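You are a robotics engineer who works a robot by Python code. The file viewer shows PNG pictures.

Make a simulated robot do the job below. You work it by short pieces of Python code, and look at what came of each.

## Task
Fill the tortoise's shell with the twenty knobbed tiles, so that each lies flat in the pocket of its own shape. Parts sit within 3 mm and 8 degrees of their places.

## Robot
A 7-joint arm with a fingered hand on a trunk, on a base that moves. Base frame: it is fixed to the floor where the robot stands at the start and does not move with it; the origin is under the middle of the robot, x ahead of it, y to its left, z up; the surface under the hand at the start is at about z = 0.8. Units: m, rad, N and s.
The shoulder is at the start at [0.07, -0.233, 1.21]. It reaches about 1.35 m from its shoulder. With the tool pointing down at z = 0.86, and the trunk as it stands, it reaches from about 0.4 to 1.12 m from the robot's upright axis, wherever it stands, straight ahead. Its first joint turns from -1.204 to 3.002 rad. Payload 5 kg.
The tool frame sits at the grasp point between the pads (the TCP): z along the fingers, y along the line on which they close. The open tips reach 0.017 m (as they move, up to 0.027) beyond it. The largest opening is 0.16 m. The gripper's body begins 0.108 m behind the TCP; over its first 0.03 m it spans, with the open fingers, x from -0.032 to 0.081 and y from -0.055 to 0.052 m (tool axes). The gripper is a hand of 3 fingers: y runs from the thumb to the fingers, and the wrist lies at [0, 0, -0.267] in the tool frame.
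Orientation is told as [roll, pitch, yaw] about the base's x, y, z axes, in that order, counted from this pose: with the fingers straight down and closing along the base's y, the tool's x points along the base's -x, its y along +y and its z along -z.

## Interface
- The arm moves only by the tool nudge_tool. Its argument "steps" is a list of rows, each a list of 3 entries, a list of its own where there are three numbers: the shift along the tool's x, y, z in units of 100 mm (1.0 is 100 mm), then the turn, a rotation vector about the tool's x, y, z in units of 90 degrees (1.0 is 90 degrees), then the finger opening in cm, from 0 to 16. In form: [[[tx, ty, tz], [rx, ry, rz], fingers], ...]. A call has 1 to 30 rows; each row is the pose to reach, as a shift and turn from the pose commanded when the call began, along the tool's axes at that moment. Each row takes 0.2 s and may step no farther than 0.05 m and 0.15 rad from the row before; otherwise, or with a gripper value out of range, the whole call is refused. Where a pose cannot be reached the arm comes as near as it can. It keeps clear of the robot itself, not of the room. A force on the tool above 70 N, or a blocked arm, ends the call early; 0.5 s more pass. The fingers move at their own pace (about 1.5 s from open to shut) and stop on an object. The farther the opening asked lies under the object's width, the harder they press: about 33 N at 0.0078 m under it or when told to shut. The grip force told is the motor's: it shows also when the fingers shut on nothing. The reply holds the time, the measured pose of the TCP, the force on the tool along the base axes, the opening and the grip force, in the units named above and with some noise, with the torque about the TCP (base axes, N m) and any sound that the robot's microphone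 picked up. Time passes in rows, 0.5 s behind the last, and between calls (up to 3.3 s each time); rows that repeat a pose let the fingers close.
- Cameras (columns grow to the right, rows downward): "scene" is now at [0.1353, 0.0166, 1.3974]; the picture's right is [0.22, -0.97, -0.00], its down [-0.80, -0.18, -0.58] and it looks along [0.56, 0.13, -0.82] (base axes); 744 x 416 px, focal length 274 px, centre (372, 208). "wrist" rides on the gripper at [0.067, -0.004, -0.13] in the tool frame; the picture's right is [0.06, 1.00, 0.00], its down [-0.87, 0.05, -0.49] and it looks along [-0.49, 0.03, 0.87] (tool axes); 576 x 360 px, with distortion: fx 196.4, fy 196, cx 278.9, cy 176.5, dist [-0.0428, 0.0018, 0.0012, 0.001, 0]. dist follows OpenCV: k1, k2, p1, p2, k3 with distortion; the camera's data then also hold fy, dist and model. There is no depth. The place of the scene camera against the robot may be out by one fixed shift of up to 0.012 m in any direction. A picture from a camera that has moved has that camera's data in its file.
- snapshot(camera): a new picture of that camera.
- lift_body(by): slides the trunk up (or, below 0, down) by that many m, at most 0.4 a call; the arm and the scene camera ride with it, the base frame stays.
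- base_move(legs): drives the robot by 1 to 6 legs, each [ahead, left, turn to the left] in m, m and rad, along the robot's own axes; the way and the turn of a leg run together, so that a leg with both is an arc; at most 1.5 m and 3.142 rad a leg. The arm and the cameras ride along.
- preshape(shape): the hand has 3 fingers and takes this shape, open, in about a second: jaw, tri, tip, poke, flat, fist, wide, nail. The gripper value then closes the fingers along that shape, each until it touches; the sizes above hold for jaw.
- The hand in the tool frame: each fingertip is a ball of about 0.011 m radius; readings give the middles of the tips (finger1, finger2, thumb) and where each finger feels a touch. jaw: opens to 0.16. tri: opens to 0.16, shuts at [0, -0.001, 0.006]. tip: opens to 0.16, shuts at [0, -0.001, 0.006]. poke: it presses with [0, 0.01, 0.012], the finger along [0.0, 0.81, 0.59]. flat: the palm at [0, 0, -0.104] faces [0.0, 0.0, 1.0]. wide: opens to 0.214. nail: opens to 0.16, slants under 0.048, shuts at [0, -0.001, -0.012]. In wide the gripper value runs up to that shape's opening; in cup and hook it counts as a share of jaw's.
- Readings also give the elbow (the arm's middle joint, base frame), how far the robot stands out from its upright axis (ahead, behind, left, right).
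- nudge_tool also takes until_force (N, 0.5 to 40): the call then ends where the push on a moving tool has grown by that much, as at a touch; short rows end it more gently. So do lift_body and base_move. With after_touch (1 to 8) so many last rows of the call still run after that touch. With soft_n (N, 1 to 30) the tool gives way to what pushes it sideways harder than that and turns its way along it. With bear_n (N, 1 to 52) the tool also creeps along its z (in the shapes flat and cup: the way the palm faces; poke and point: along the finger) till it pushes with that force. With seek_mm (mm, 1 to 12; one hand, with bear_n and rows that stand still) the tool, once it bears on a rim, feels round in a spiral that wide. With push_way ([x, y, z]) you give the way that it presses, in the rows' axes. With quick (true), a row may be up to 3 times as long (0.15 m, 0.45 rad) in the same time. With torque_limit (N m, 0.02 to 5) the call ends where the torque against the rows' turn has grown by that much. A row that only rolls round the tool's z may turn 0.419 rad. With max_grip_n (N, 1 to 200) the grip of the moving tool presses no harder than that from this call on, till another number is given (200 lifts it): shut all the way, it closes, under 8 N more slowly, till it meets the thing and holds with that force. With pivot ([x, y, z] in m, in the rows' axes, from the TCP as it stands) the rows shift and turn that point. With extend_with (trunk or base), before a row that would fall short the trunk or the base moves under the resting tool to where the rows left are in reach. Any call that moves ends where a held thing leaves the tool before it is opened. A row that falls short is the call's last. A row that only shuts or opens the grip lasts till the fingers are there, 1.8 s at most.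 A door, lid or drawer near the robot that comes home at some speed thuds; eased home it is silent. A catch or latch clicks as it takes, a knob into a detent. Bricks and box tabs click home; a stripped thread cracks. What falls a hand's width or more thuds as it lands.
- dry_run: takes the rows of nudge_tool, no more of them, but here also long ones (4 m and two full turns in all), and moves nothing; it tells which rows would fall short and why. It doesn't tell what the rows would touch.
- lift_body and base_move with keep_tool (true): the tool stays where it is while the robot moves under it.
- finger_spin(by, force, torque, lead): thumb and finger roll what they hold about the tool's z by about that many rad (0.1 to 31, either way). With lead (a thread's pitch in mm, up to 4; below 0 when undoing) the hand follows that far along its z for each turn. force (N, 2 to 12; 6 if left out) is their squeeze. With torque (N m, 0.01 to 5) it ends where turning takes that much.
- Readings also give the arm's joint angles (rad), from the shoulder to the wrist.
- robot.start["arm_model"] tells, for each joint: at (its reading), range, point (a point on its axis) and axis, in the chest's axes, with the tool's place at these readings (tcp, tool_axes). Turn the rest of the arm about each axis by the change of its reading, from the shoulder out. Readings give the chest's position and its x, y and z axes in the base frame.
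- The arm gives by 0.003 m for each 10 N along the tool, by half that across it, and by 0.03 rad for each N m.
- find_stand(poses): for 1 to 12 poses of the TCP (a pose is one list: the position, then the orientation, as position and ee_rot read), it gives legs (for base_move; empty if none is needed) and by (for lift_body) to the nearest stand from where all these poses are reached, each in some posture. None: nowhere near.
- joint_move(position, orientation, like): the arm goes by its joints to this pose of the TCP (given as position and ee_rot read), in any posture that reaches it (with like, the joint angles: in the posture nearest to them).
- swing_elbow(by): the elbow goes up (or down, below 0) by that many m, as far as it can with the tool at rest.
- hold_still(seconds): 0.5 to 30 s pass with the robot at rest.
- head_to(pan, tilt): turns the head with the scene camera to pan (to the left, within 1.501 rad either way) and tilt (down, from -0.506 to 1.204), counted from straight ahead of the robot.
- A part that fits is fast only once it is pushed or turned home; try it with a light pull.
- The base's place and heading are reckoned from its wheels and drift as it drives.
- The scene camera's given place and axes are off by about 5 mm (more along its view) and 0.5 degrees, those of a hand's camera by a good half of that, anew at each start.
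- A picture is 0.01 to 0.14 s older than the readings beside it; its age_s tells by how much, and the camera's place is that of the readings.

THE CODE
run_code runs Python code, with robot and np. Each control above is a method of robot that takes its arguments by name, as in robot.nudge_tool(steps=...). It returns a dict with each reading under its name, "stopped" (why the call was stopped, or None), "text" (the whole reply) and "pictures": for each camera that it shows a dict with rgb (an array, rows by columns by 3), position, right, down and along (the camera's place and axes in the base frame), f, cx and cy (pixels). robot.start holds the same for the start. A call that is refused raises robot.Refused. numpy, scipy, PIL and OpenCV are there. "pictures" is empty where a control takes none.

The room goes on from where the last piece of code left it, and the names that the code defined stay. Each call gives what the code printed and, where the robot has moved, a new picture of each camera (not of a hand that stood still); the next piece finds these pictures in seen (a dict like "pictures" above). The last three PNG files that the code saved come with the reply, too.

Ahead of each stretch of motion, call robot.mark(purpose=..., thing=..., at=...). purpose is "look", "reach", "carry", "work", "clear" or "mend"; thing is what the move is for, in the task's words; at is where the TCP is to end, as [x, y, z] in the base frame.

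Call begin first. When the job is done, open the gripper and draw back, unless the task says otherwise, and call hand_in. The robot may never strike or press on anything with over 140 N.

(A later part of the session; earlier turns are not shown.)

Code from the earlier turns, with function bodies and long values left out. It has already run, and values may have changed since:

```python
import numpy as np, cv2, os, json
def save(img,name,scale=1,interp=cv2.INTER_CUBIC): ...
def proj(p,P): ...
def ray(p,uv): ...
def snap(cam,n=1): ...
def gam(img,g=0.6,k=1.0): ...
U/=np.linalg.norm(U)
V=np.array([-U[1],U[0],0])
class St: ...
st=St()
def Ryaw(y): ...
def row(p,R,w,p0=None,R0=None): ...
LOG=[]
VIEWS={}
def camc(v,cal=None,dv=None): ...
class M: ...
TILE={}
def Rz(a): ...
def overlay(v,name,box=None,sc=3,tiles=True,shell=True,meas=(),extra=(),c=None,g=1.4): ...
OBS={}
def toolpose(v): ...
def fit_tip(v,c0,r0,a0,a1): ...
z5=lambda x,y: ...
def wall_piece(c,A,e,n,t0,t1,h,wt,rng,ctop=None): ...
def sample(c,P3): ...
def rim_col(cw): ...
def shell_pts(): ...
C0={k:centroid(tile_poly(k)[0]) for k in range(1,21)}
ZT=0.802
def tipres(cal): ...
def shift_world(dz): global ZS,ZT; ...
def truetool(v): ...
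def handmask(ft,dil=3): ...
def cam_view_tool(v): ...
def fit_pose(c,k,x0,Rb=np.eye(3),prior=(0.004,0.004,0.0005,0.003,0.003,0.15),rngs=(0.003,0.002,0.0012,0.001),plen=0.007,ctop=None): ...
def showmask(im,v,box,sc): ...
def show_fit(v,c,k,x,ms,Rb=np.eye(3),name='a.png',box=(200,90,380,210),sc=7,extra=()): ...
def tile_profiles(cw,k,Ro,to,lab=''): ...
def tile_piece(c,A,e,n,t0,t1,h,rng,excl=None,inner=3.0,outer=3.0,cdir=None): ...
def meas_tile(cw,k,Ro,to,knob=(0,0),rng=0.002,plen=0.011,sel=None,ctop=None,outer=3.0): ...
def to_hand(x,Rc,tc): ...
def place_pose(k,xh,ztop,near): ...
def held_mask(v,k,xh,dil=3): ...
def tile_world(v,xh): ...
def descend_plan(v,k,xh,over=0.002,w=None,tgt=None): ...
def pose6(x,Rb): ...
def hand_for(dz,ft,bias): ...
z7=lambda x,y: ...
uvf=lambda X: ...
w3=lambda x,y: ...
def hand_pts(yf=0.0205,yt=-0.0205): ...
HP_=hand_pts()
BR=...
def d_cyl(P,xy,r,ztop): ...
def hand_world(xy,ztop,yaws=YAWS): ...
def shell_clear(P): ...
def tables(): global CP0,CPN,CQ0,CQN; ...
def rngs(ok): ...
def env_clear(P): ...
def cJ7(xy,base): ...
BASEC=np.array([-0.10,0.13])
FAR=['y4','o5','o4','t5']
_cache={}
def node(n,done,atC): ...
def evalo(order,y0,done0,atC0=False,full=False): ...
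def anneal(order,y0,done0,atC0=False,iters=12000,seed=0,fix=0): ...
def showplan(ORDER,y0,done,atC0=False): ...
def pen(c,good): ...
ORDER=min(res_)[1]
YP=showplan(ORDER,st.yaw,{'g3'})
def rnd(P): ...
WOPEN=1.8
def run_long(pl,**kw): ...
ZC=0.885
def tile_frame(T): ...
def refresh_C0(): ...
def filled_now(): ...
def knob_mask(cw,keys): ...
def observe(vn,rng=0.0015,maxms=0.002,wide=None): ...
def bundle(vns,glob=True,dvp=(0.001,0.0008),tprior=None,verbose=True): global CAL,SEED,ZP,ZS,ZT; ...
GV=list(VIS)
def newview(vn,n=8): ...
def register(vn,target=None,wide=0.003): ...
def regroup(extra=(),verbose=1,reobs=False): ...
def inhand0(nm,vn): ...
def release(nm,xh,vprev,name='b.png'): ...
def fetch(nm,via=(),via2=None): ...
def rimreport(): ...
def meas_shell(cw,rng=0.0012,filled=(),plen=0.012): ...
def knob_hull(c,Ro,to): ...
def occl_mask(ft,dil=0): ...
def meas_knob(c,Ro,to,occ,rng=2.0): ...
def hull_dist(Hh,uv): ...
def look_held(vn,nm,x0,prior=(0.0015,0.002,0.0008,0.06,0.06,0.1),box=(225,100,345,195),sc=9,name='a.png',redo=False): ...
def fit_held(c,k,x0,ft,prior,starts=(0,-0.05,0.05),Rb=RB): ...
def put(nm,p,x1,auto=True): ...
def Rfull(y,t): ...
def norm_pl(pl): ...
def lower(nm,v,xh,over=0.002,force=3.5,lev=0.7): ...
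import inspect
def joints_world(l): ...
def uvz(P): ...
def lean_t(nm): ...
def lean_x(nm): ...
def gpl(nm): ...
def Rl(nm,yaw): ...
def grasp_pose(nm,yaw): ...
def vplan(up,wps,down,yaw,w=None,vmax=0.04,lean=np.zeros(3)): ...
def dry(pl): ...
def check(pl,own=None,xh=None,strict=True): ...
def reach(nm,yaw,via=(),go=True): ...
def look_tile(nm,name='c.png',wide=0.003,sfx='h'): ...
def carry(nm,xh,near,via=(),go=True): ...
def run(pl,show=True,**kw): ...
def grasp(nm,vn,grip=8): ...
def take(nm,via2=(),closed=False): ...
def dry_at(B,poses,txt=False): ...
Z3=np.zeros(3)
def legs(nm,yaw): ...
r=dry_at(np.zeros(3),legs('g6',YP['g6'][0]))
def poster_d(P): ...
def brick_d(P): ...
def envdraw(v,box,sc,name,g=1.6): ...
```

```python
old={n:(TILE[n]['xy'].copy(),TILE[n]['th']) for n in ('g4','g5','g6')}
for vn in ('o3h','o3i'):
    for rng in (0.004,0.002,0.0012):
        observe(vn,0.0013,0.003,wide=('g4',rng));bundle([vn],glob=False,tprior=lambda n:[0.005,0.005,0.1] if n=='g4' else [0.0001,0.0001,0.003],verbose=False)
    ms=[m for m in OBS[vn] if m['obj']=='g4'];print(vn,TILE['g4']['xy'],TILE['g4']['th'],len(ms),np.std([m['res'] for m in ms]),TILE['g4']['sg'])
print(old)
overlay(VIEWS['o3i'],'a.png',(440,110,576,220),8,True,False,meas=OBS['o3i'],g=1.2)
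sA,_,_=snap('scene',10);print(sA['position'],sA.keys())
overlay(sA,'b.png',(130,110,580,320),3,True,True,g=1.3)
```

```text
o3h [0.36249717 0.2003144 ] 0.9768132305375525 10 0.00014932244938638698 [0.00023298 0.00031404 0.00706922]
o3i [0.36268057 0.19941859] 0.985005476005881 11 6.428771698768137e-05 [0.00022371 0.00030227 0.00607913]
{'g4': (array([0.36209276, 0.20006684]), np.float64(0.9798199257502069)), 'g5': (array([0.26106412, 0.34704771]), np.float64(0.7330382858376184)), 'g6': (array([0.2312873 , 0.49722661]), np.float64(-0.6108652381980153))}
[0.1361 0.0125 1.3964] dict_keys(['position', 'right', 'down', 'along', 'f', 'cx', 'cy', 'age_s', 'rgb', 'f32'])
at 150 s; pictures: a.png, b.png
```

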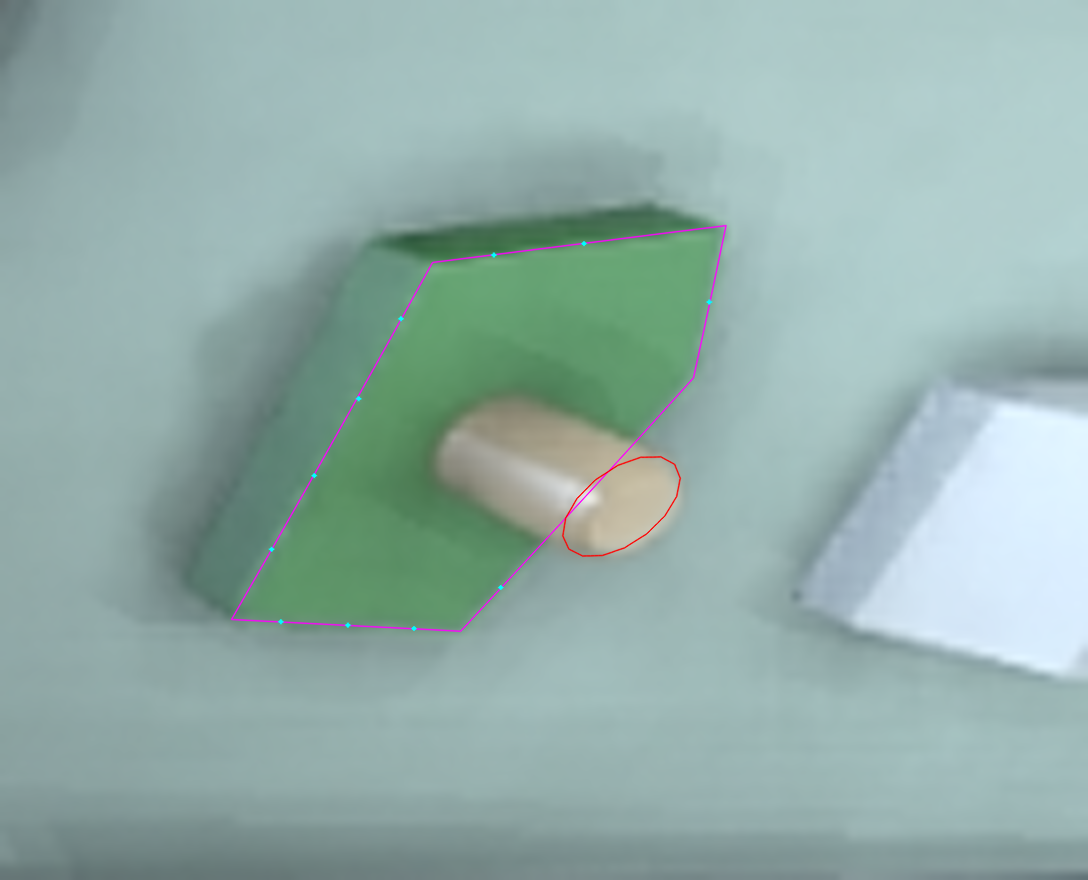

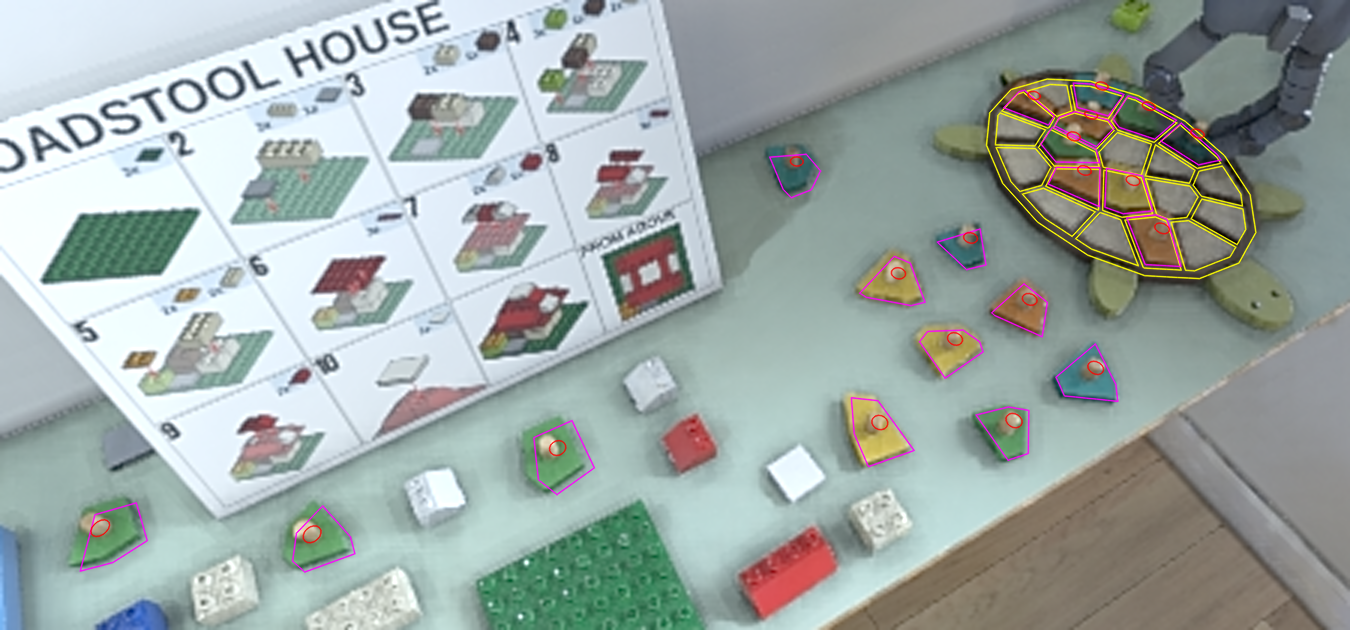

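```python
def sc_meas(c,names,rng):
    o=[]
    for n in names:
        T=TILE[n];Ro,to=tile_frame(T)
        for m in meas_tile(c,T['k'],Ro,to,rng=rng,outer=2.5):
            if m['sd']<0.6*m['ms']: m['obj']=n;o.append(m)
    return o
def sc_res(c,ms,poses=None):
    d=ray(c,np.array([m['uv'] for m in ms]));X=c['position'][:2]+d[:,:2]*((ZT-c['position'][2])/d[:,2:3]);r=[]
    for m,x in zip(ms,X):
        T=TILE[m['obj']];xy,th=(T['xy'],T['th']) if not poses or m['obj'] not in poses else poses[m['obj']]
        r.append(((Rz(-th)[:2,:2]@(x-xy))-m['A'])@m['n'])
    return np.array(r)
def irls(f,x0,pr,sd,it=8):
    x=x0.copy()
    for i in range(it):
        r=f(x)/sd;w=1/(1+(r/(2 if i>1 else 5))**2);Jm=np.array([(f(x+1e-6*e)/sd-r)/1e-6 for e in np.eye(len(x))]).T
        H=Jm.T@(Jm*w[:,None])+np.diag(1/pr**2);x=x-np.linalg.solve(H,Jm.T@(w*r)+(x-x0)/pr**2)
    return x,np.sqrt(np.diag(np.linalg.inv(H))),f(x)
sA['mask']=np.zeros(sA['rgb'].shape[:2],bool)
known=['t1','t3','y1','o2','y2','t4','y3','g2','g4']
# a start from the knob tops picked in the picture
SC=np.zeros(6)
def knobtop(n): T=TILE[n];return np.r_[T['xy'],ZT+M.KH]
from scipy import ndimage as ndi
f32=sA['f32'];beige=ndi.gaussian_filter(f32.mean(2)+0.5*(f32[...,0]-f32[...,1])+0.0*f32[...,2],1.2)
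pick={'g4':(130+548/3,110+444/3),'g5':(130+302/3,110+528/3),'g6':(130+91/3,110+522/3),'y3':(130+874/3,110+419/3),'g2':(130+1011/3,110+417/3),'t4':(130+1093/3,110+364/3),'t1':(130+793/3,110+156/3),'t3':(130+967/3,110+233/3)}
nn=['g4','y3','g2','t4','t1','t3'];f=lambda x:(proj(camc(sA,x,np.zeros(6)),np.array([knobtop(n) for n in nn]))-np.array([pick[n] for n in nn])+0.33).ravel()
SC,sg,r=irls(f,np.zeros(6),np.r_[[0.009]*3,[0.008]*3],0.6);print((SC*1000).round(1),r.round(1))
for rng in (0.004,0.003,0.0025):
    ms=sc_meas(camc(sA,SC,np.zeros(6)),known,rng);sd=np.array([np.hypot(m['sd'],0.0003) for m in ms])
    x,sg,r=irls(lambda x:sc_res(camc(sA,x,np.zeros(6)),ms),np.zeros(6),np.r_[[0.009]*3,[0.008]*3],sd);SC=x;print(len(ms),(SC*1000).round(1),(sg*1000).round(1),np.median(abs(r))*1480)
cA=camc(sA,SC,np.zeros(6))
for n in ('g5','g6'):
    for rng in (0.005,0.003,0.0025):
        m2=sc_meas(cA,[n],rng);T=TILE[n];x,sg,r=irls(lambda x:sc_res(cA,m2,{n:(x[:2],x[2])}),np.r_[T['xy'],T['th']],np.array([0.005,0.005,0.1]),0.0004);T['xy']=x[:2];T['th']=x[2]
    print(n,len(m2),x.round(4),(sg*1000).round(1),np.median(abs(r))*1480);ms+=m2
overlay(sA,'b.png',(130,110,580,320),3,True,True,g=1.3,c=cA,meas=ms);overlay(sA,'a.png',(140,240,340,320),7,True,False,g=1.3,c=cA,meas=ms)
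```

```text
[ 1.1 -0.5  2.1  4.3  3.   7. ] [ 0.2 -0.   0.2 -0.  -0.2  0.  -0.   0.1 -0.2 -0.1  0.1  0. ]
36 [ 8.4 -2.7  6.7  3.5 -0.1 13.2] [2.6 2.9 0.9 2.1 1.7 0.7] 0.27101131479995794
41 [ 9.1 -2.2  6.7  3.8 -0.5 12.7] [2.5 2.9 0.9 2.  1.6 0.7] 0.20116405002731708
41 [ 8.9 -2.2  6.7  3.8 -0.5 12.7] [2.4 2.9 0.9 2.  1.6 0.7] 0.19196238913868174
g5 5 [0.2631 0.342  0.7475] [ 0.2  0.3 37. ] 0.3396121264013294
g6 5 [ 0.2331  0.4899 -0.6134] [ 0.3  0.3 29.5] 0.05528478673726558
at 150 s; pictures: b.png, a.png
```

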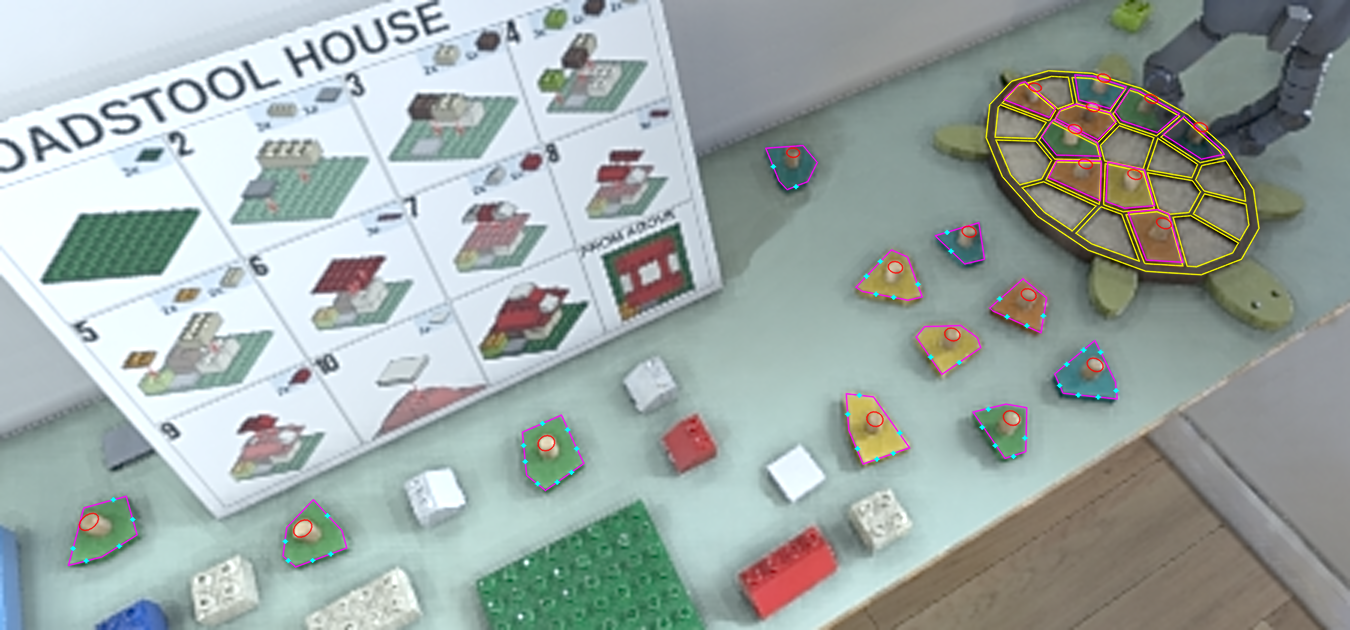

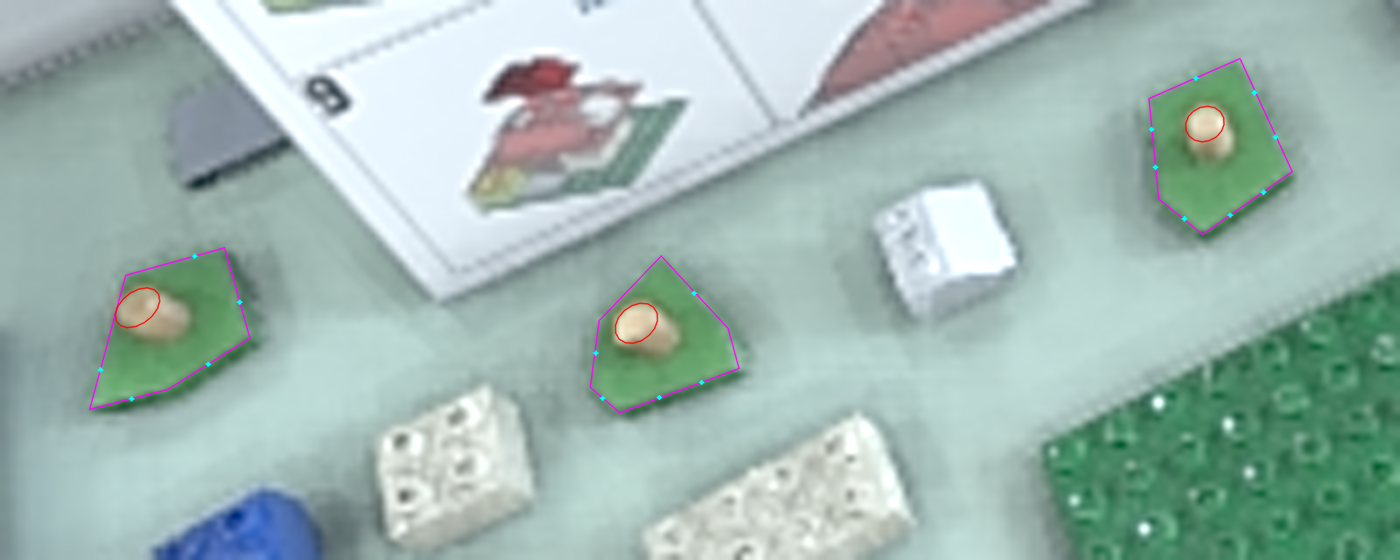

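```python
def ortho_uv(c,z,u0,u1,v0,v1,res=0.0004,g=1.3):
    us=np.arange(u0,u1,res);vs=np.arange(v1,v0,-res);uu,vv=np.meshgrid(us,vs);P=np.c_[uu.ravel()[:,None]*U[:2]+vv.ravel()[:,None]*V[:2],np.full(uu.size,z)]
    uv=proj(c,P).astype(np.float32).reshape(uu.shape+(2,));im=gam(np.clip(cv2.remap(c['f32'],uv[...,0],uv[...,1],cv2.INTER_CUBIC),0,255),0.7,g)
    tp=lambda u,v:(int(round((u-u0)/res)),int(round((v1-v)/res)))
    for u in np.arange(np.ceil(u0/0.05)*0.05,u1,0.05): cv2.line(im,tp(u,v0),tp(u,v0+0.01),(0,0,0),1);cv2.putText(im,'%.2f'%u,tp(u,v0+0.004),0,0.4,(0,0,0))
    for v in np.arange(np.ceil(v0/0.05)*0.05,v1,0.05): cv2.line(im,tp(u0,v),tp(u0+0.01,v),(0,0,0),1);cv2.putText(im,'%.2f'%v,tp(u0+0.002,v),0,0.4,(0,0,0))
    return im,tp
im,tp=ortho_uv(cA,0.819,-0.36,0.26,0.27,0.60,0.0005)
for x_,y_,r_ in BR: cv2.circle(im,tp(np.r_[x_,y_]@U[:2],np.r_[x_,y_]@V[:2]),int(r_/0.0005),(255,0,0),1)
save(im,'a.png')
def pick3(c,uv,z): d=ray(c,np.array([uv],float))[0];return c['position']+d*(z-c['position'][2])/d[2]
bl=pick3(cA,(140+440.5/7-.5,240+300.5/7-.5),0.80);br=pick3(cA,(130+722.5/3-.5,110+289.5/3-.5),0.80);print(uvz(bl),uvz(br))
save(gam(np.clip(cv2.resize(sA['f32'][70:200,80:370],None,fx=4,fy=4,interpolation=cv2.INTER_CUBIC),0,255),0.7,1.2),'b.png');print(U,V)
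```

```text
[[-0.137  0.475  0.8  ]] [[0.284 0.477 0.8  ]]
[ 0.67017963 -0.74219894  0.        ] [0.74219894 0.67017963 0.        ]
at 150 s; pictures: a.png, b.png
```

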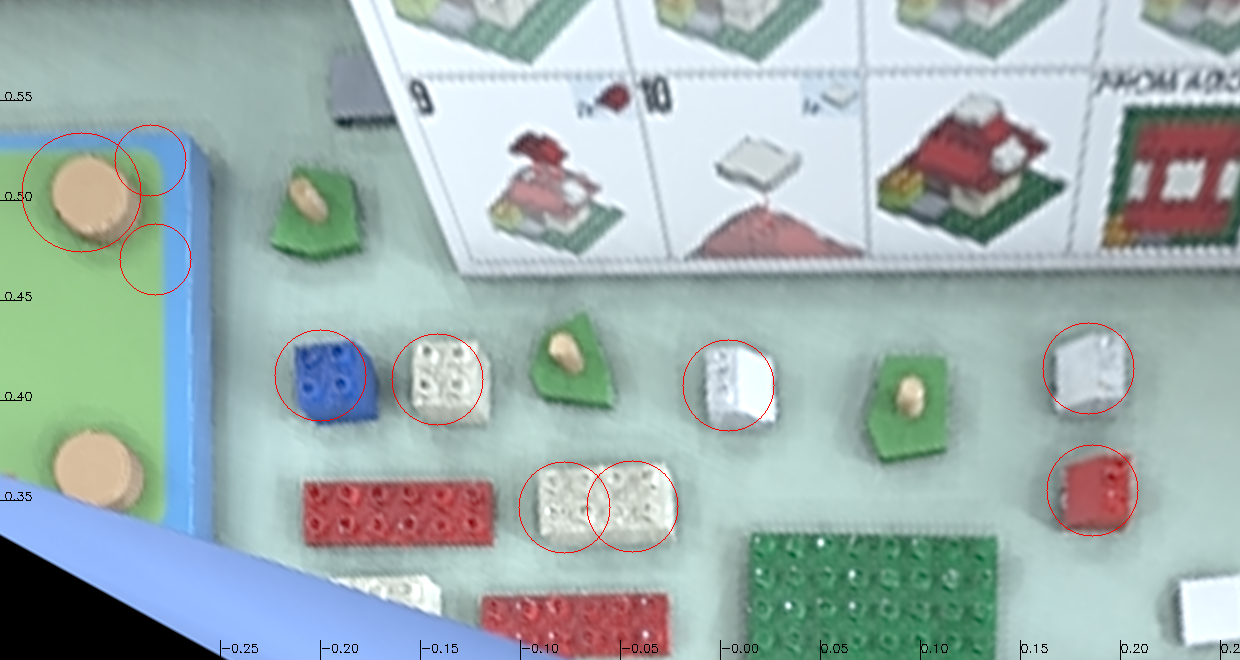

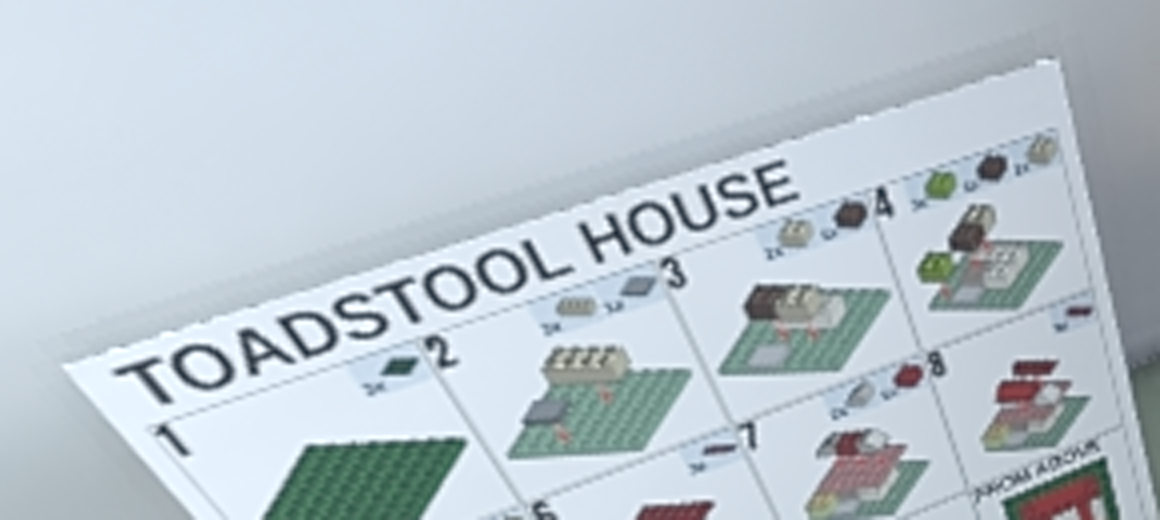

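```python
for uv,u_ in [((80+62/4-.4,70+365/4-.4),-0.137),((80+1058/4-.4,70+60/4-.4),0.284)]:
    d=ray(cA,np.array([uv]))[0];t=(u_-cA['position']@U)/(d@U);print('poster top',uvz(cA['position']+t*d))
BOX=[(-0.213,-0.181,0.397,0.429,0.824),(-0.155,-0.123,0.399,0.431,0.824),(-0.091,-0.027,0.336,0.368,0.824),(-0.008,0.024,0.397,0.429,0.824),(-0.21,-0.114,0.328,0.36,0.824),(0.168,0.203,0.40,0.435,0.824),(0.172,0.206,0.34,0.373,0.824),(0.015,0.14,0.2,0.335,0.812),(-0.6,-0.264,0.2,0.537,0.823),(-0.335,-0.292,0.48,0.522,0.836),(-0.335,-0.292,0.345,0.39,0.836),(-0.195,-0.16,0.535,0.575,0.812),(0.228,0.265,0.275,0.312,0.812)]
BR=BR[:3]
def box_d(P):
    u=P@U;v_=P@V;z=P[...,2];o=[]
    for u0,u1,v0,v1,zt in BOX:
        q=np.stack([np.maximum(u0-u,u-u1),np.maximum(v0-v_,v_-v1),z-zt],-1);o.append(np.linalg.norm(np.maximum(q,0),axis=-1)+np.minimum(q.max(-1),0))
    return np.min(o,0)
def env_clear(P):
    u=P@U;v_=P@V;z=P[...,2];d=np.minimum(0.636-v_,1.07-u)
    d=np.minimum(d,poster_d(P))
    d=np.minimum(d,np.sqrt(np.maximum(1.04-u,0)**2+np.maximum(v_-0.41,0)**2+np.maximum(0.88-z,0)**2))
    for x_,y_,r_ in BR: d=np.minimum(d,d_cyl(P,np.array([x_,y_]),r_,0.825))
    return np.minimum(d,box_d(P))
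for nm in ['g4','g5','g6']:
    print(nm,'turn to place',round(np.degrees((-TILE[nm]['th']+np.pi)%(2*np.pi)-np.pi)))
    o=[]
    for yd in range(-60,220,10):
        y=np.radians(yd);P=HP_[:,:3]@Ryaw(y).T+grasp_pose(nm,y);o.append('%d:%d/%d'%(yd,(poster_d(P)-HP_[:,3]).min()*1000,(box_d(P)-HP_[:,3]).min()*1000))
    print(' '.join(o))
print((HP_*1000).round(0).astype(int).tolist())
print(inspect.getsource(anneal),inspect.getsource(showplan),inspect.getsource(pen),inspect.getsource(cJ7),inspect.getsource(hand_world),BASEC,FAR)
```

```text
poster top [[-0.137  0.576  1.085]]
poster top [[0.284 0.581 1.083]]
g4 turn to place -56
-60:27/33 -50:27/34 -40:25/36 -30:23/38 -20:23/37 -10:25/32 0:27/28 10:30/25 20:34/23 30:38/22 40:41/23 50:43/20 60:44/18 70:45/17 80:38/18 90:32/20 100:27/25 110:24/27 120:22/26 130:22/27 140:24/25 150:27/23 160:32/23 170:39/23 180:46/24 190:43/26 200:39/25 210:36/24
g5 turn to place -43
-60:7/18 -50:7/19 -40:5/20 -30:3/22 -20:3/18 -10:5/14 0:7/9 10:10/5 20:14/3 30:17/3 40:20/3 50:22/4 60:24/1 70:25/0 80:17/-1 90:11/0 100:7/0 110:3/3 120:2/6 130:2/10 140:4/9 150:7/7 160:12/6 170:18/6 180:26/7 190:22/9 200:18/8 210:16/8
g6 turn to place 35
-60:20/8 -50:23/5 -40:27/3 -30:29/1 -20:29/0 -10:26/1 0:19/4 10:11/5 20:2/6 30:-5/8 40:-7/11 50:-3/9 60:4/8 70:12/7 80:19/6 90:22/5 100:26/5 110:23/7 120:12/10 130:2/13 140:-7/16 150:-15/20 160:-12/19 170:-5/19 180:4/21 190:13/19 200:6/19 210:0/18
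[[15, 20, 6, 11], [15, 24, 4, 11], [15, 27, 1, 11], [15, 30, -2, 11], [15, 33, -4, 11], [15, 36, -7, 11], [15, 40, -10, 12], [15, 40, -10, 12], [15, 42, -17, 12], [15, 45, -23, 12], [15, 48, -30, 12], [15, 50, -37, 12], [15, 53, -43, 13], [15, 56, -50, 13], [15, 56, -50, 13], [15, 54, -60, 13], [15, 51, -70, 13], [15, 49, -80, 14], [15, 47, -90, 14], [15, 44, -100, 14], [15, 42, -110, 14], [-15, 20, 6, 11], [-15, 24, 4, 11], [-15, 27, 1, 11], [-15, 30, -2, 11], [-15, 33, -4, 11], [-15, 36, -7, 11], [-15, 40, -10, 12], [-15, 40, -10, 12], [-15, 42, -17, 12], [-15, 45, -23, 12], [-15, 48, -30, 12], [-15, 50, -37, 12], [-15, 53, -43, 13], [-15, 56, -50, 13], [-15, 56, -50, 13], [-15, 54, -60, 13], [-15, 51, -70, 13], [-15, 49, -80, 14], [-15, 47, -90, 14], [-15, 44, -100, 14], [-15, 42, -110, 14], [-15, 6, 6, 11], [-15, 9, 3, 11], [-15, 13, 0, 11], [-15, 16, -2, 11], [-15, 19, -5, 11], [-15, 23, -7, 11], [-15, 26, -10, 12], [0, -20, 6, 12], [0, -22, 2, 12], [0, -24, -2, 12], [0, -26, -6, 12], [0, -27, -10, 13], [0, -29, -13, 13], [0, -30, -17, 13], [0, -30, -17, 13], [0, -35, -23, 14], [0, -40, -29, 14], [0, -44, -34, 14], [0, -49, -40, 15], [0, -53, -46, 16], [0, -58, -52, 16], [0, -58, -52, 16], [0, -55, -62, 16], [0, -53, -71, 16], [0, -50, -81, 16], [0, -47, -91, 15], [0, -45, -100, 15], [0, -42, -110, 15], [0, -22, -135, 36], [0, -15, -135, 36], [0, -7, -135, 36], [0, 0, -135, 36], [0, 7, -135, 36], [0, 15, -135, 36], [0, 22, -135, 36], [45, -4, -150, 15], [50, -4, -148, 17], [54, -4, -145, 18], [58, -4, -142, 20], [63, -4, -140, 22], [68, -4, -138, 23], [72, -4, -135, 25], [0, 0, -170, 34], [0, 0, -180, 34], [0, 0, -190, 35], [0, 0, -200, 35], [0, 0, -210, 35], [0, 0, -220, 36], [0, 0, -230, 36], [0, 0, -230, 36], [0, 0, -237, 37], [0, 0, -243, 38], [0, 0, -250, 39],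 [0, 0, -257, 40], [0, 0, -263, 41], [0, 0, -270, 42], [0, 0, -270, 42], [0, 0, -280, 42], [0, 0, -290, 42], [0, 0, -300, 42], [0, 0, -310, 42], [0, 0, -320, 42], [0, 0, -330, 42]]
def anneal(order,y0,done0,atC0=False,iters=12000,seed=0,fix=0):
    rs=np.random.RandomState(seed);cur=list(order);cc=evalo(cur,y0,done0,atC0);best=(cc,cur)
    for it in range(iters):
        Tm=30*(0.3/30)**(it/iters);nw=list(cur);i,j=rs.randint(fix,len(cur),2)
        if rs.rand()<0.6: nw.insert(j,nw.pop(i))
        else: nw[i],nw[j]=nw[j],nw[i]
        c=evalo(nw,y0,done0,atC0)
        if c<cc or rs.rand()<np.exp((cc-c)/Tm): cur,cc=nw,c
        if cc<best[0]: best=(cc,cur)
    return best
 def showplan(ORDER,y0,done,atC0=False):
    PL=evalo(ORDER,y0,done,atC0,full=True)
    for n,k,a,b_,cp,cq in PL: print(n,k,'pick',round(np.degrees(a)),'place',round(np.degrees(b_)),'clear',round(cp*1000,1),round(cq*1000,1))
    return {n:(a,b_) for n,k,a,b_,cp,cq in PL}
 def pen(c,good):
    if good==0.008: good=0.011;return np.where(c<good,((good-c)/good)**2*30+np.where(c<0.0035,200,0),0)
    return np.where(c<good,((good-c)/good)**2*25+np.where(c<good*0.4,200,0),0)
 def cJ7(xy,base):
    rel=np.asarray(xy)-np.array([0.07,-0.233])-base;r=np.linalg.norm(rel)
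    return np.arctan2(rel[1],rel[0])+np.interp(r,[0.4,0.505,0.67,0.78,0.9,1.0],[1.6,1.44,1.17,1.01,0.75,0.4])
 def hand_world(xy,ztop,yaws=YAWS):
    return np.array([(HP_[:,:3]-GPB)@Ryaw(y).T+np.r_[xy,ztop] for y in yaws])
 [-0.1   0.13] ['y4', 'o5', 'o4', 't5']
at 150 s; pictures: none, as the robot has not moved
```

```python
BASEC=-0.18*U[:2];NAMES=[n for n in TILE if TILE[n]['lvl']=='T'];DONE={n for n in TILE if TILE[n]['lvl']=='P'};tables();_cache.clear()
rest=[n for n in ORDER if n in NAMES];print(rest,evalo(rest,st.yaw,DONE));showplan(rest,st.yaw,DONE)
res=[anneal(rest,st.yaw,DONE,iters=5000,seed=s_) for s_ in range(3)]
for c_,o in res: print(round(c_,1),o)
best=min(res)[1];YP2=showplan(best,st.yaw,DONE)
```

```text
['g5', 'o2', 'g6', 't4', 't1', 'y2', 'g2', 't3', 'y3', 'y1', 'g4'] 42.64861085599717
g5 5 pick 195 place 152 clear 8.9 20.6
o2 12 pick 185 place 112 clear 24.3 10.6
g6 6 pick 115 place 150 clear 8.8 25.4
t4 9 pick 180 place 53 clear 47.1 15.7
t1 11 pick 60 place 52 clear 16.6 10.2
y2 17 pick 60 place -69 clear 41.6 7.6
g2 1 pick -60 place -53 clear 132.0 8.1
t3 16 pick -45 place -3 clear 36.8 4.9
y3 10 pick 70 place 96 clear 13.9 10.0
y1 7 pick 90 place 126 clear 111.1 8.3
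g4 15 pick 150 place 94 clear 23.8 7.3
42.5 ['g5', 'o2', 'g6', 'y3', 't4', 'y2', 'g2', 't3', 't1', 'y1', 'g4']
42.5 ['g5', 'o2', 'g6', 'y3', 't4', 'y2', 'g2', 't3', 't1', 'y1', 'g4']
42.5 ['g5', 'o2', 'g6', 'y3', 't4', 'y2', 'g2', 't3', 't1', 'y1', 'g4']
g5 5 pick 195 place 152 clear 8.9 20.6
o2 12 pick 185 place 112 clear 24.3 10.6
g6 6 pick 115 place 150 clear 8.8 25.4
y3 10 pick 150 place 176 clear 25.2 12.4
t4 9 pick 190 place 63 clear 43.4 9.9
y2 17 pick 60 place -69 clear 41.6 7.6
g2 1 pick -60 place -53 clear 132.0 8.1
t3 16 pick -45 place -3 clear 36.8 4.9
t1 11 pick 60 place 52 clear 16.6 10.2
y1 7 pick 90 place 126 clear 111.1 8.3
g4 15 pick 150 place 94 clear 23.8 7.3
at 150 s; pictures: none, as the robot has not moved
```

```python
ORDER=best;YP.update(YP2)
top=np.r_[st.p[:2],ZC+0.005]
pl=[(st.p+(top-st.p)*f_,st.yaw,WOPEN,st.tilt*(1-f_)) for f_ in (0.17,0.48,0.85,1)];check(pl)
robot.mark(purpose='clear',thing='teal tile',at=rnd(top));r0=run(pl)
robot.mark(purpose='reach',thing='green tiles at the left of the table',at=rnd(top+np.r_[BASEC,0]))
r=robot.base_move(legs=[[float(BASEC[0]),float(BASEC[1]),0.0]]);st.last=r;LOG.append({k:v for k,v in r.items() if k!='pictures'});print(r['text'])
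```

```text
clearance: room 136.7 mm at row 0, wrist 170.3 at 0, knobs 21.4 mm at (0, 'g3')
ok | t 151.5 [0.7977, -0.2941, 0.8914] [0.003, -0.007, 3.032] F [-0.8, -0.1, 0.3] w 0.0194 grip 0.1 q [2.026, 0.679, -2.19, 1.731, -1.206, 0.293, -2.037] 
clock: 153.4
position: [0.6771, -0.16, 0.8915]
ee_rot: [0.002, -0.006, 3.033]
wrist_force: [-0.2, 0.5, 0.0]
moment: [-0.01, 0.03, 0.0]
width: 0.0194
grasp_force: 0.1
shape: tri
fingertips: [[0.0154, 0.0184, 0.0067], [-0.0152, 0.0187, 0.0063], [-0.0003, -0.0206, 0.0042]]
joint angles: [2.026, 0.679, -2.19, 1.733, -1.206, 0.291, -2.035]
elbow: [0.3697, -0.429, 1.388]
trunk travel left (down, up): [-0.599, 0.341]
robot x, y, heading: [-0.1214, 0.1312, -0.001]
stands out: [0.888, 0.28, 0.28, 0.668]
chest position: [-0.1162, 0.1301, 1.2082]
chest axes: [[1.0, 0.0008, -0.0043], [-0.0007, 1.0, 0.0037], [0.0043, -0.0037, 1.0]]
head pan, tilt: [0.227, 0.953]
stops so far: 1
at 153 s; pictures: scene, wrist
```

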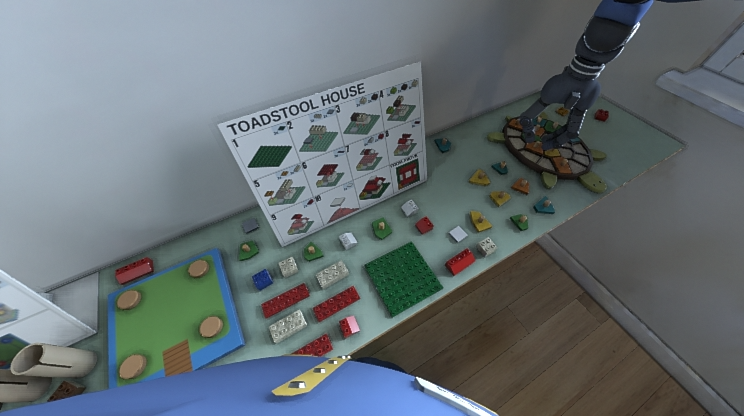

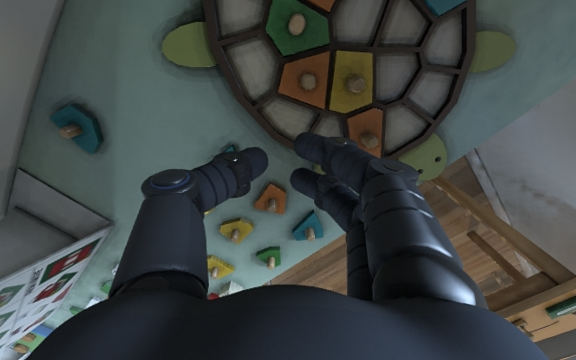

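```python
PIV=np.array([-0.1214,0.1312,0]);ODO=np.zeros(3)
def fixp(p,o=None): o=ODO if o is None else o;return Rz(o[2])@(np.array(p,float)-PIV)+PIV+np.r_[o[:2],0]
def fixcam(v,o=None):
    o=ODO if o is None else o;w=dict(v);w['position']=fixp(v['position'],o)
    for k in ('right','down','along'): w[k]=Rz(o[2])@np.array(v[k])
    return w
_snap0=snap
sB,_,_=_snap0('scene',10);sB['mask']=np.zeros(sB['rgb'].shape[:2],bool);o=np.zeros(3);known2=known+['g5','g6']
for rng in (0.006,0.004,0.003,0.0025):
    ms=sc_meas(camc(fixcam(sB,o),SC,np.zeros(6)),known2,rng);sd=np.array([np.hypot(m['sd'],0.0004) for m in ms])
    o,sg,r_=irls(lambda x:sc_res(camc(fixcam(sB,x),SC,np.zeros(6)),ms),np.zeros(3),np.array([0.006,0.006,0.01]),sd);print(len(ms),(o*1000).round(1),(sg*1000).round(1),np.median(abs(r_))*1480)
cB=camc(fixcam(sB,o),SC,np.zeros(6));overlay(sB,'b.png',(220,110,620,290),3,True,True,g=1.3,c=cB,meas=ms)
ODO=o.copy()
def snap(cam,n=1):
    p,ps,rs=_snap0(cam,n);return fixcam(p),ps,rs
st.p=fixp(st.last['position']);st.yaw+=st.last['ee_rot'][2]-r0['ee_rot'][2]+ODO[2]
v=newview('b1');register('b1');print('true-read',((truetool(v)[1]-st.p)*1000).round(1));overlay(v,'a.png',(130,0,530,290),3,True,True,meas=OBS['b1'],g=1.5);
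```

```text
32 [ 0.5 -0.8 -0.9] [0.2 0.3 0.5] 0.6802097714835961
35 [ 0.4 -0.7 -0.8] [0.2 0.3 0.5] 0.7117133231046584
37 [ 0.5 -0.7 -0.9] [0.2 0.3 0.5] 0.7347618602975358
39 [ 0.4 -0.7 -0.9] [0.1 0.3 0.5] 0.7542315121956235
  b1 n/mad shell,table,placed [(48, 0.16), (36, 0.1), (42, 0.13)] dv [ 0.2  2.7  1.5  0.1 -0.6  0.6]
true-read [-0.1  1.6 -1.1]
at 153 s; pictures: b.png, a.png
```

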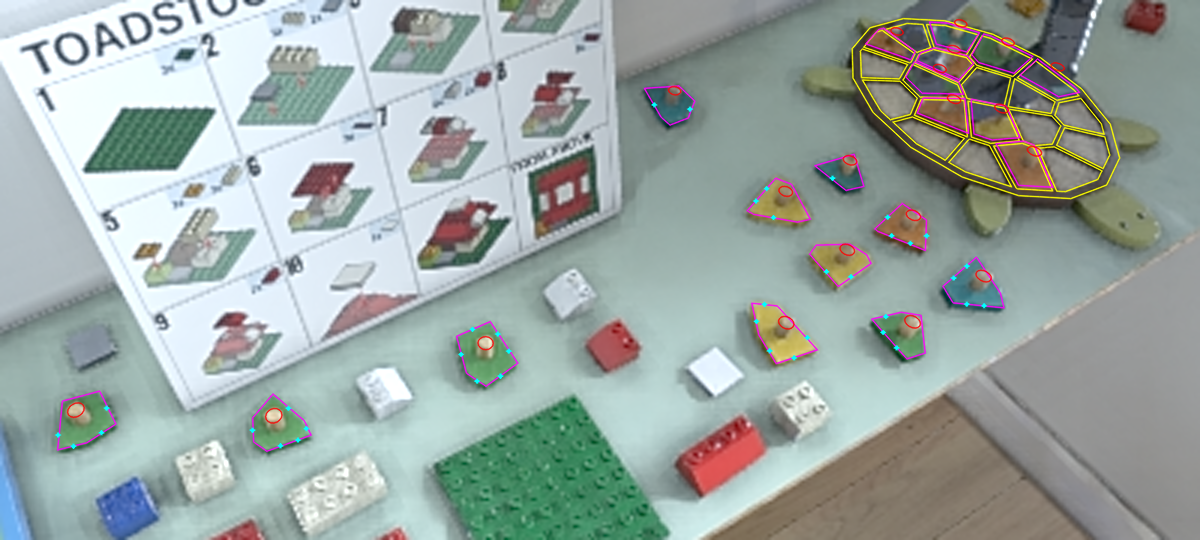

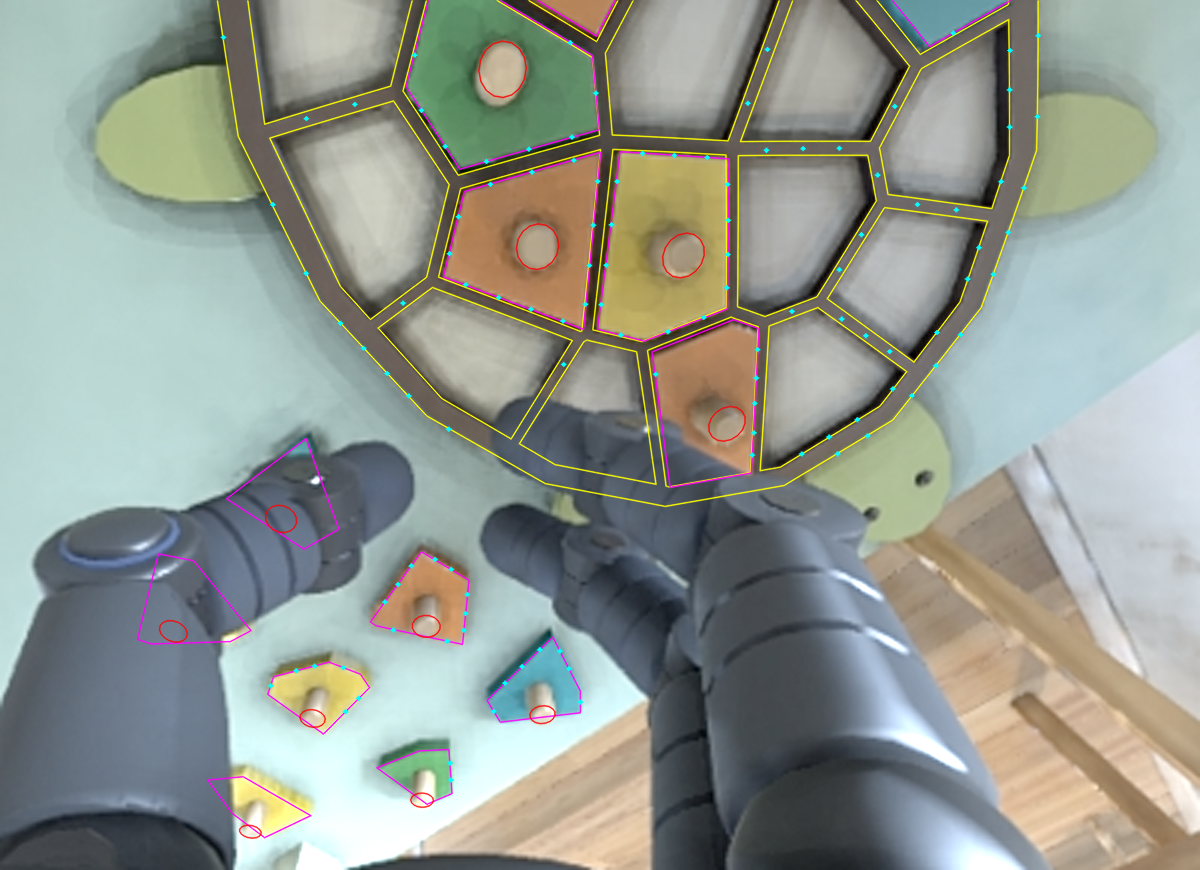

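```python
ODO=np.zeros(3);st.p=truetool(v)[1].copy();st.yaw=st.last['ee_rot'][2]
def W(u,v_,z): return np.r_[u*U[:2]+v_*V[:2],z]
print(uvz(st.p),uvz(grasp_pose('g5',YP['g5'][0])))
via=[W(0.25,0.385,0.892),W(0.0,0.40,0.888)]
pl=reach('g5',YP['g5'][0],via,go=False);print(len(pl));print(np.c_[uvz(np.array([e[0] for e in pl])),[round((poster_d(HP_[:,:3]@Rfull(e[1],e[3]).T+e[0])-HP_[:,3]).min(),3) for e in pl]])
r=reach('g5',YP['g5'][0],via);print(look_tile('g5'))
```

```text
[[0.572 0.396 0.89 ]] [[-0.081  0.418  0.828]]
clearance: room 22.0 mm at row 20, wrist 96.6 at 20, knobs 47.6 mm at (13, 'g4')
21
[[ 0.562  0.395  0.89   0.237]
 [ 0.54   0.394  0.89   0.217]
 [ 0.502  0.393  0.89   0.182]
 [ 0.462  0.392  0.891  0.147]
 [ 0.422  0.391  0.891  0.116]
 [ 0.382  0.389  0.891  0.091]
 [ 0.342  0.388  0.891  0.078]
 [ 0.303  0.387  0.892  0.079]
 [ 0.263  0.386  0.892  0.081]
 [ 0.223  0.387  0.892  0.077]
 [ 0.183  0.389  0.891  0.074]
 [ 0.144  0.391  0.89   0.07 ]
 [ 0.104  0.394  0.89   0.067]
 [ 0.064  0.396  0.889  0.064]
 [ 0.024  0.399  0.888  0.06 ]
 [-0.015  0.404  0.887  0.055]
 [-0.054  0.412  0.886  0.046]
 [-0.076  0.417  0.874  0.037]
 [-0.081  0.418  0.863  0.032]
 [-0.081  0.418  0.857  0.03 ]
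 [-0.081  0.418  0.854  0.029]]
clearance: room 22.0 mm at row 20, wrist 96.6 at 20, knobs 47.6 mm at (13, 'g4')
ok | t 157.9 [0.2551, 0.3396, 0.8559] [0.0, -0.009, -2.885] F [0.7, 0.1, -0.5] w 0.0194 grip 0.1 q [1.934, -0.145, -1.813, 2.211, -1.122, 0.122, -1.061] 
  g5h n/mad shell,table,placed [None, (27, 0.15), None] dv [-0.3 -1.1 -0.6 -0.1  0.2 -1.6]
way to the grasp [ -0.7   0.4 -28.1] tool-cmd [ 0.1 -0.6  2.2] n 8 edges 4 rms 0.26 z sd 0.26
True
at 158 s; pictures: scene, wrist, c.png
```

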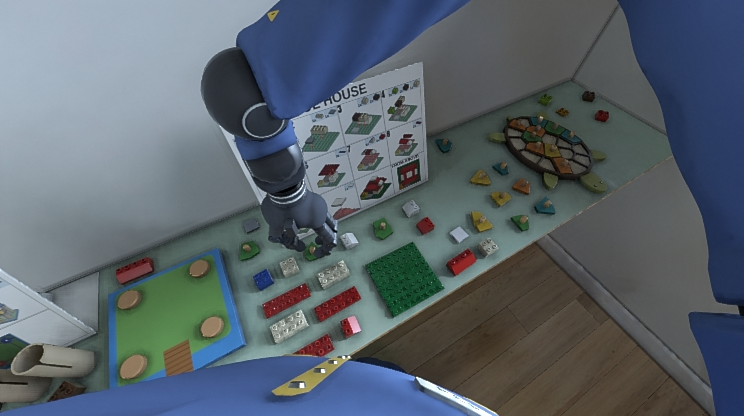

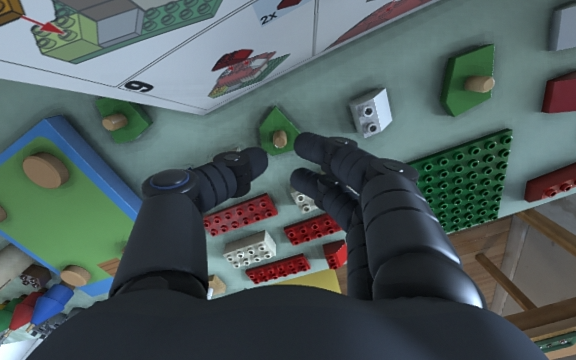

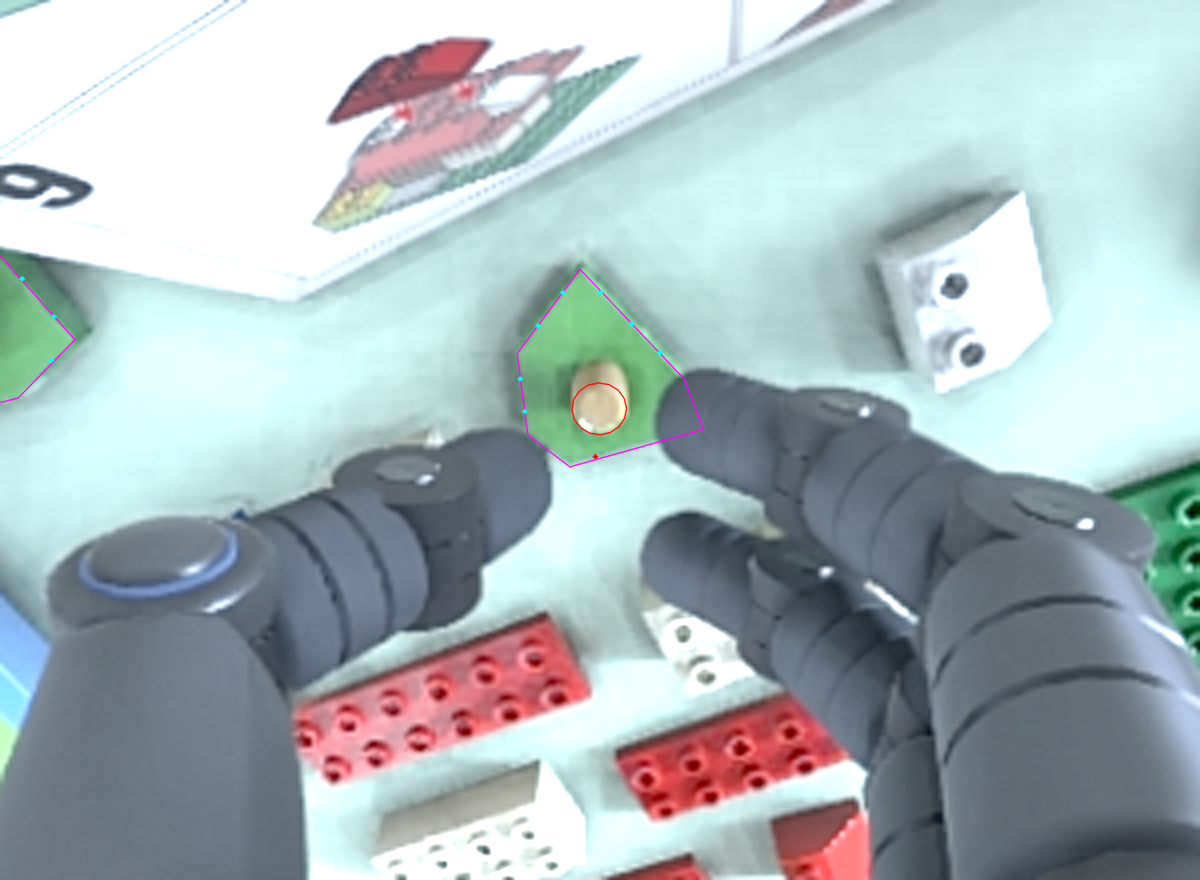

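```python
bundle(['g5h'],glob=False,tprior=lambda n:[0.003,0.003,0.06] if n in('g5','g6') else [0.0006,0.0006,0.01]);print(truetool(VIEWS['g5h'])[1],TILE['g5']['xy'],TILE['g6']['xy'],TILE['g6']['th'])
p,x1=take('g5',[W(0.0,0.40,0.892),W(0.25,0.375,0.893)])
```

```text
g5h n/mad shell,table,placed [None, (27, 0.13), None] dv [-0.3 -0.9 -0.4 -0.2  0.5 -1.7]
[0.2553252  0.33973534 0.85661311] [0.26203543 0.3416912 ] [0.23249621 0.49092682] -0.5970938495998068
grasp shift [ -0.8   0.4 -27.1]
ok | t 160.1 [0.2547, 0.3394, 0.8301] [0.0, -0.009, -2.885] F [0.1, -0.2, 0.0] w 0.0059 grip 8.3 q [1.897, -0.161, -1.854, 2.201, -1.114, 0.077, -1.068] 
[[0.0151, 0.0125, 0.0067], [-0.0156, 0.0076, 0.0055], [0.0002, -0.0158, 0.0044]] [[0.0111, 0.0052, 0.0067], None, [0.0047, -0.0059, 0.0044]]
grip 7.9 [-0.22, -0.11, 0.71] [[0.0151, 0.0125, 0.0067], [-0.0154, 0.0059, 0.0041], [0.0005, -0.0126, 0.0032]] [[0.0109, 0.0058, 0.0059], None, [0.0052, -0.0048, 0.0049]]
gripped [7.7, 0.1, 20.5, -0.2, -0.1, -147.2] turned 5.6
clearance: room 11.1 mm at row 0, wrist 90.9 at 0, knobs 23.8 mm at (26, 't2')
ok | t 167.1 [0.7518, -0.3126, 0.852] [0.009, -0.002, 2.536] F [-0.2, 0.4, 0.6] w 0.002 grip 8.0 q [1.941, 0.737, -2.236, 1.424, -1.21, 0.319, -1.878] 
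[[0.0154, 0.0123, 0.0074], [-0.015, 0.0041, 0.004], [0.0005, -0.0126, 0.0032]] [[0.0121, 0.0056, 0.0058], None, [0.0049, -0.0052, 0.0047]]
  g5p n/mad shell,table,placed [(30, 0.14), (2, 0.15), (70, 0.09)] dv [-1.7 -0.1  0.8 -0.5 -1.1 -0.4]
hand [9.4, 0.0, 19.9, -4.2, -3.1, -147.1] +- [0.3, 0.4, 0.5, 1.8, 1.4, 0.7] edge pts 7 / 8 edges 3 knob pts 18 / 18
underside err mm [1.69 1.88] above floor 8.8 deg -1.97 tilt deg [ 0.7 -4.7] tool-cmd [ 0.7  0.6 -1.2]
at 168 s; pictures: scene, wrist, a.png
```

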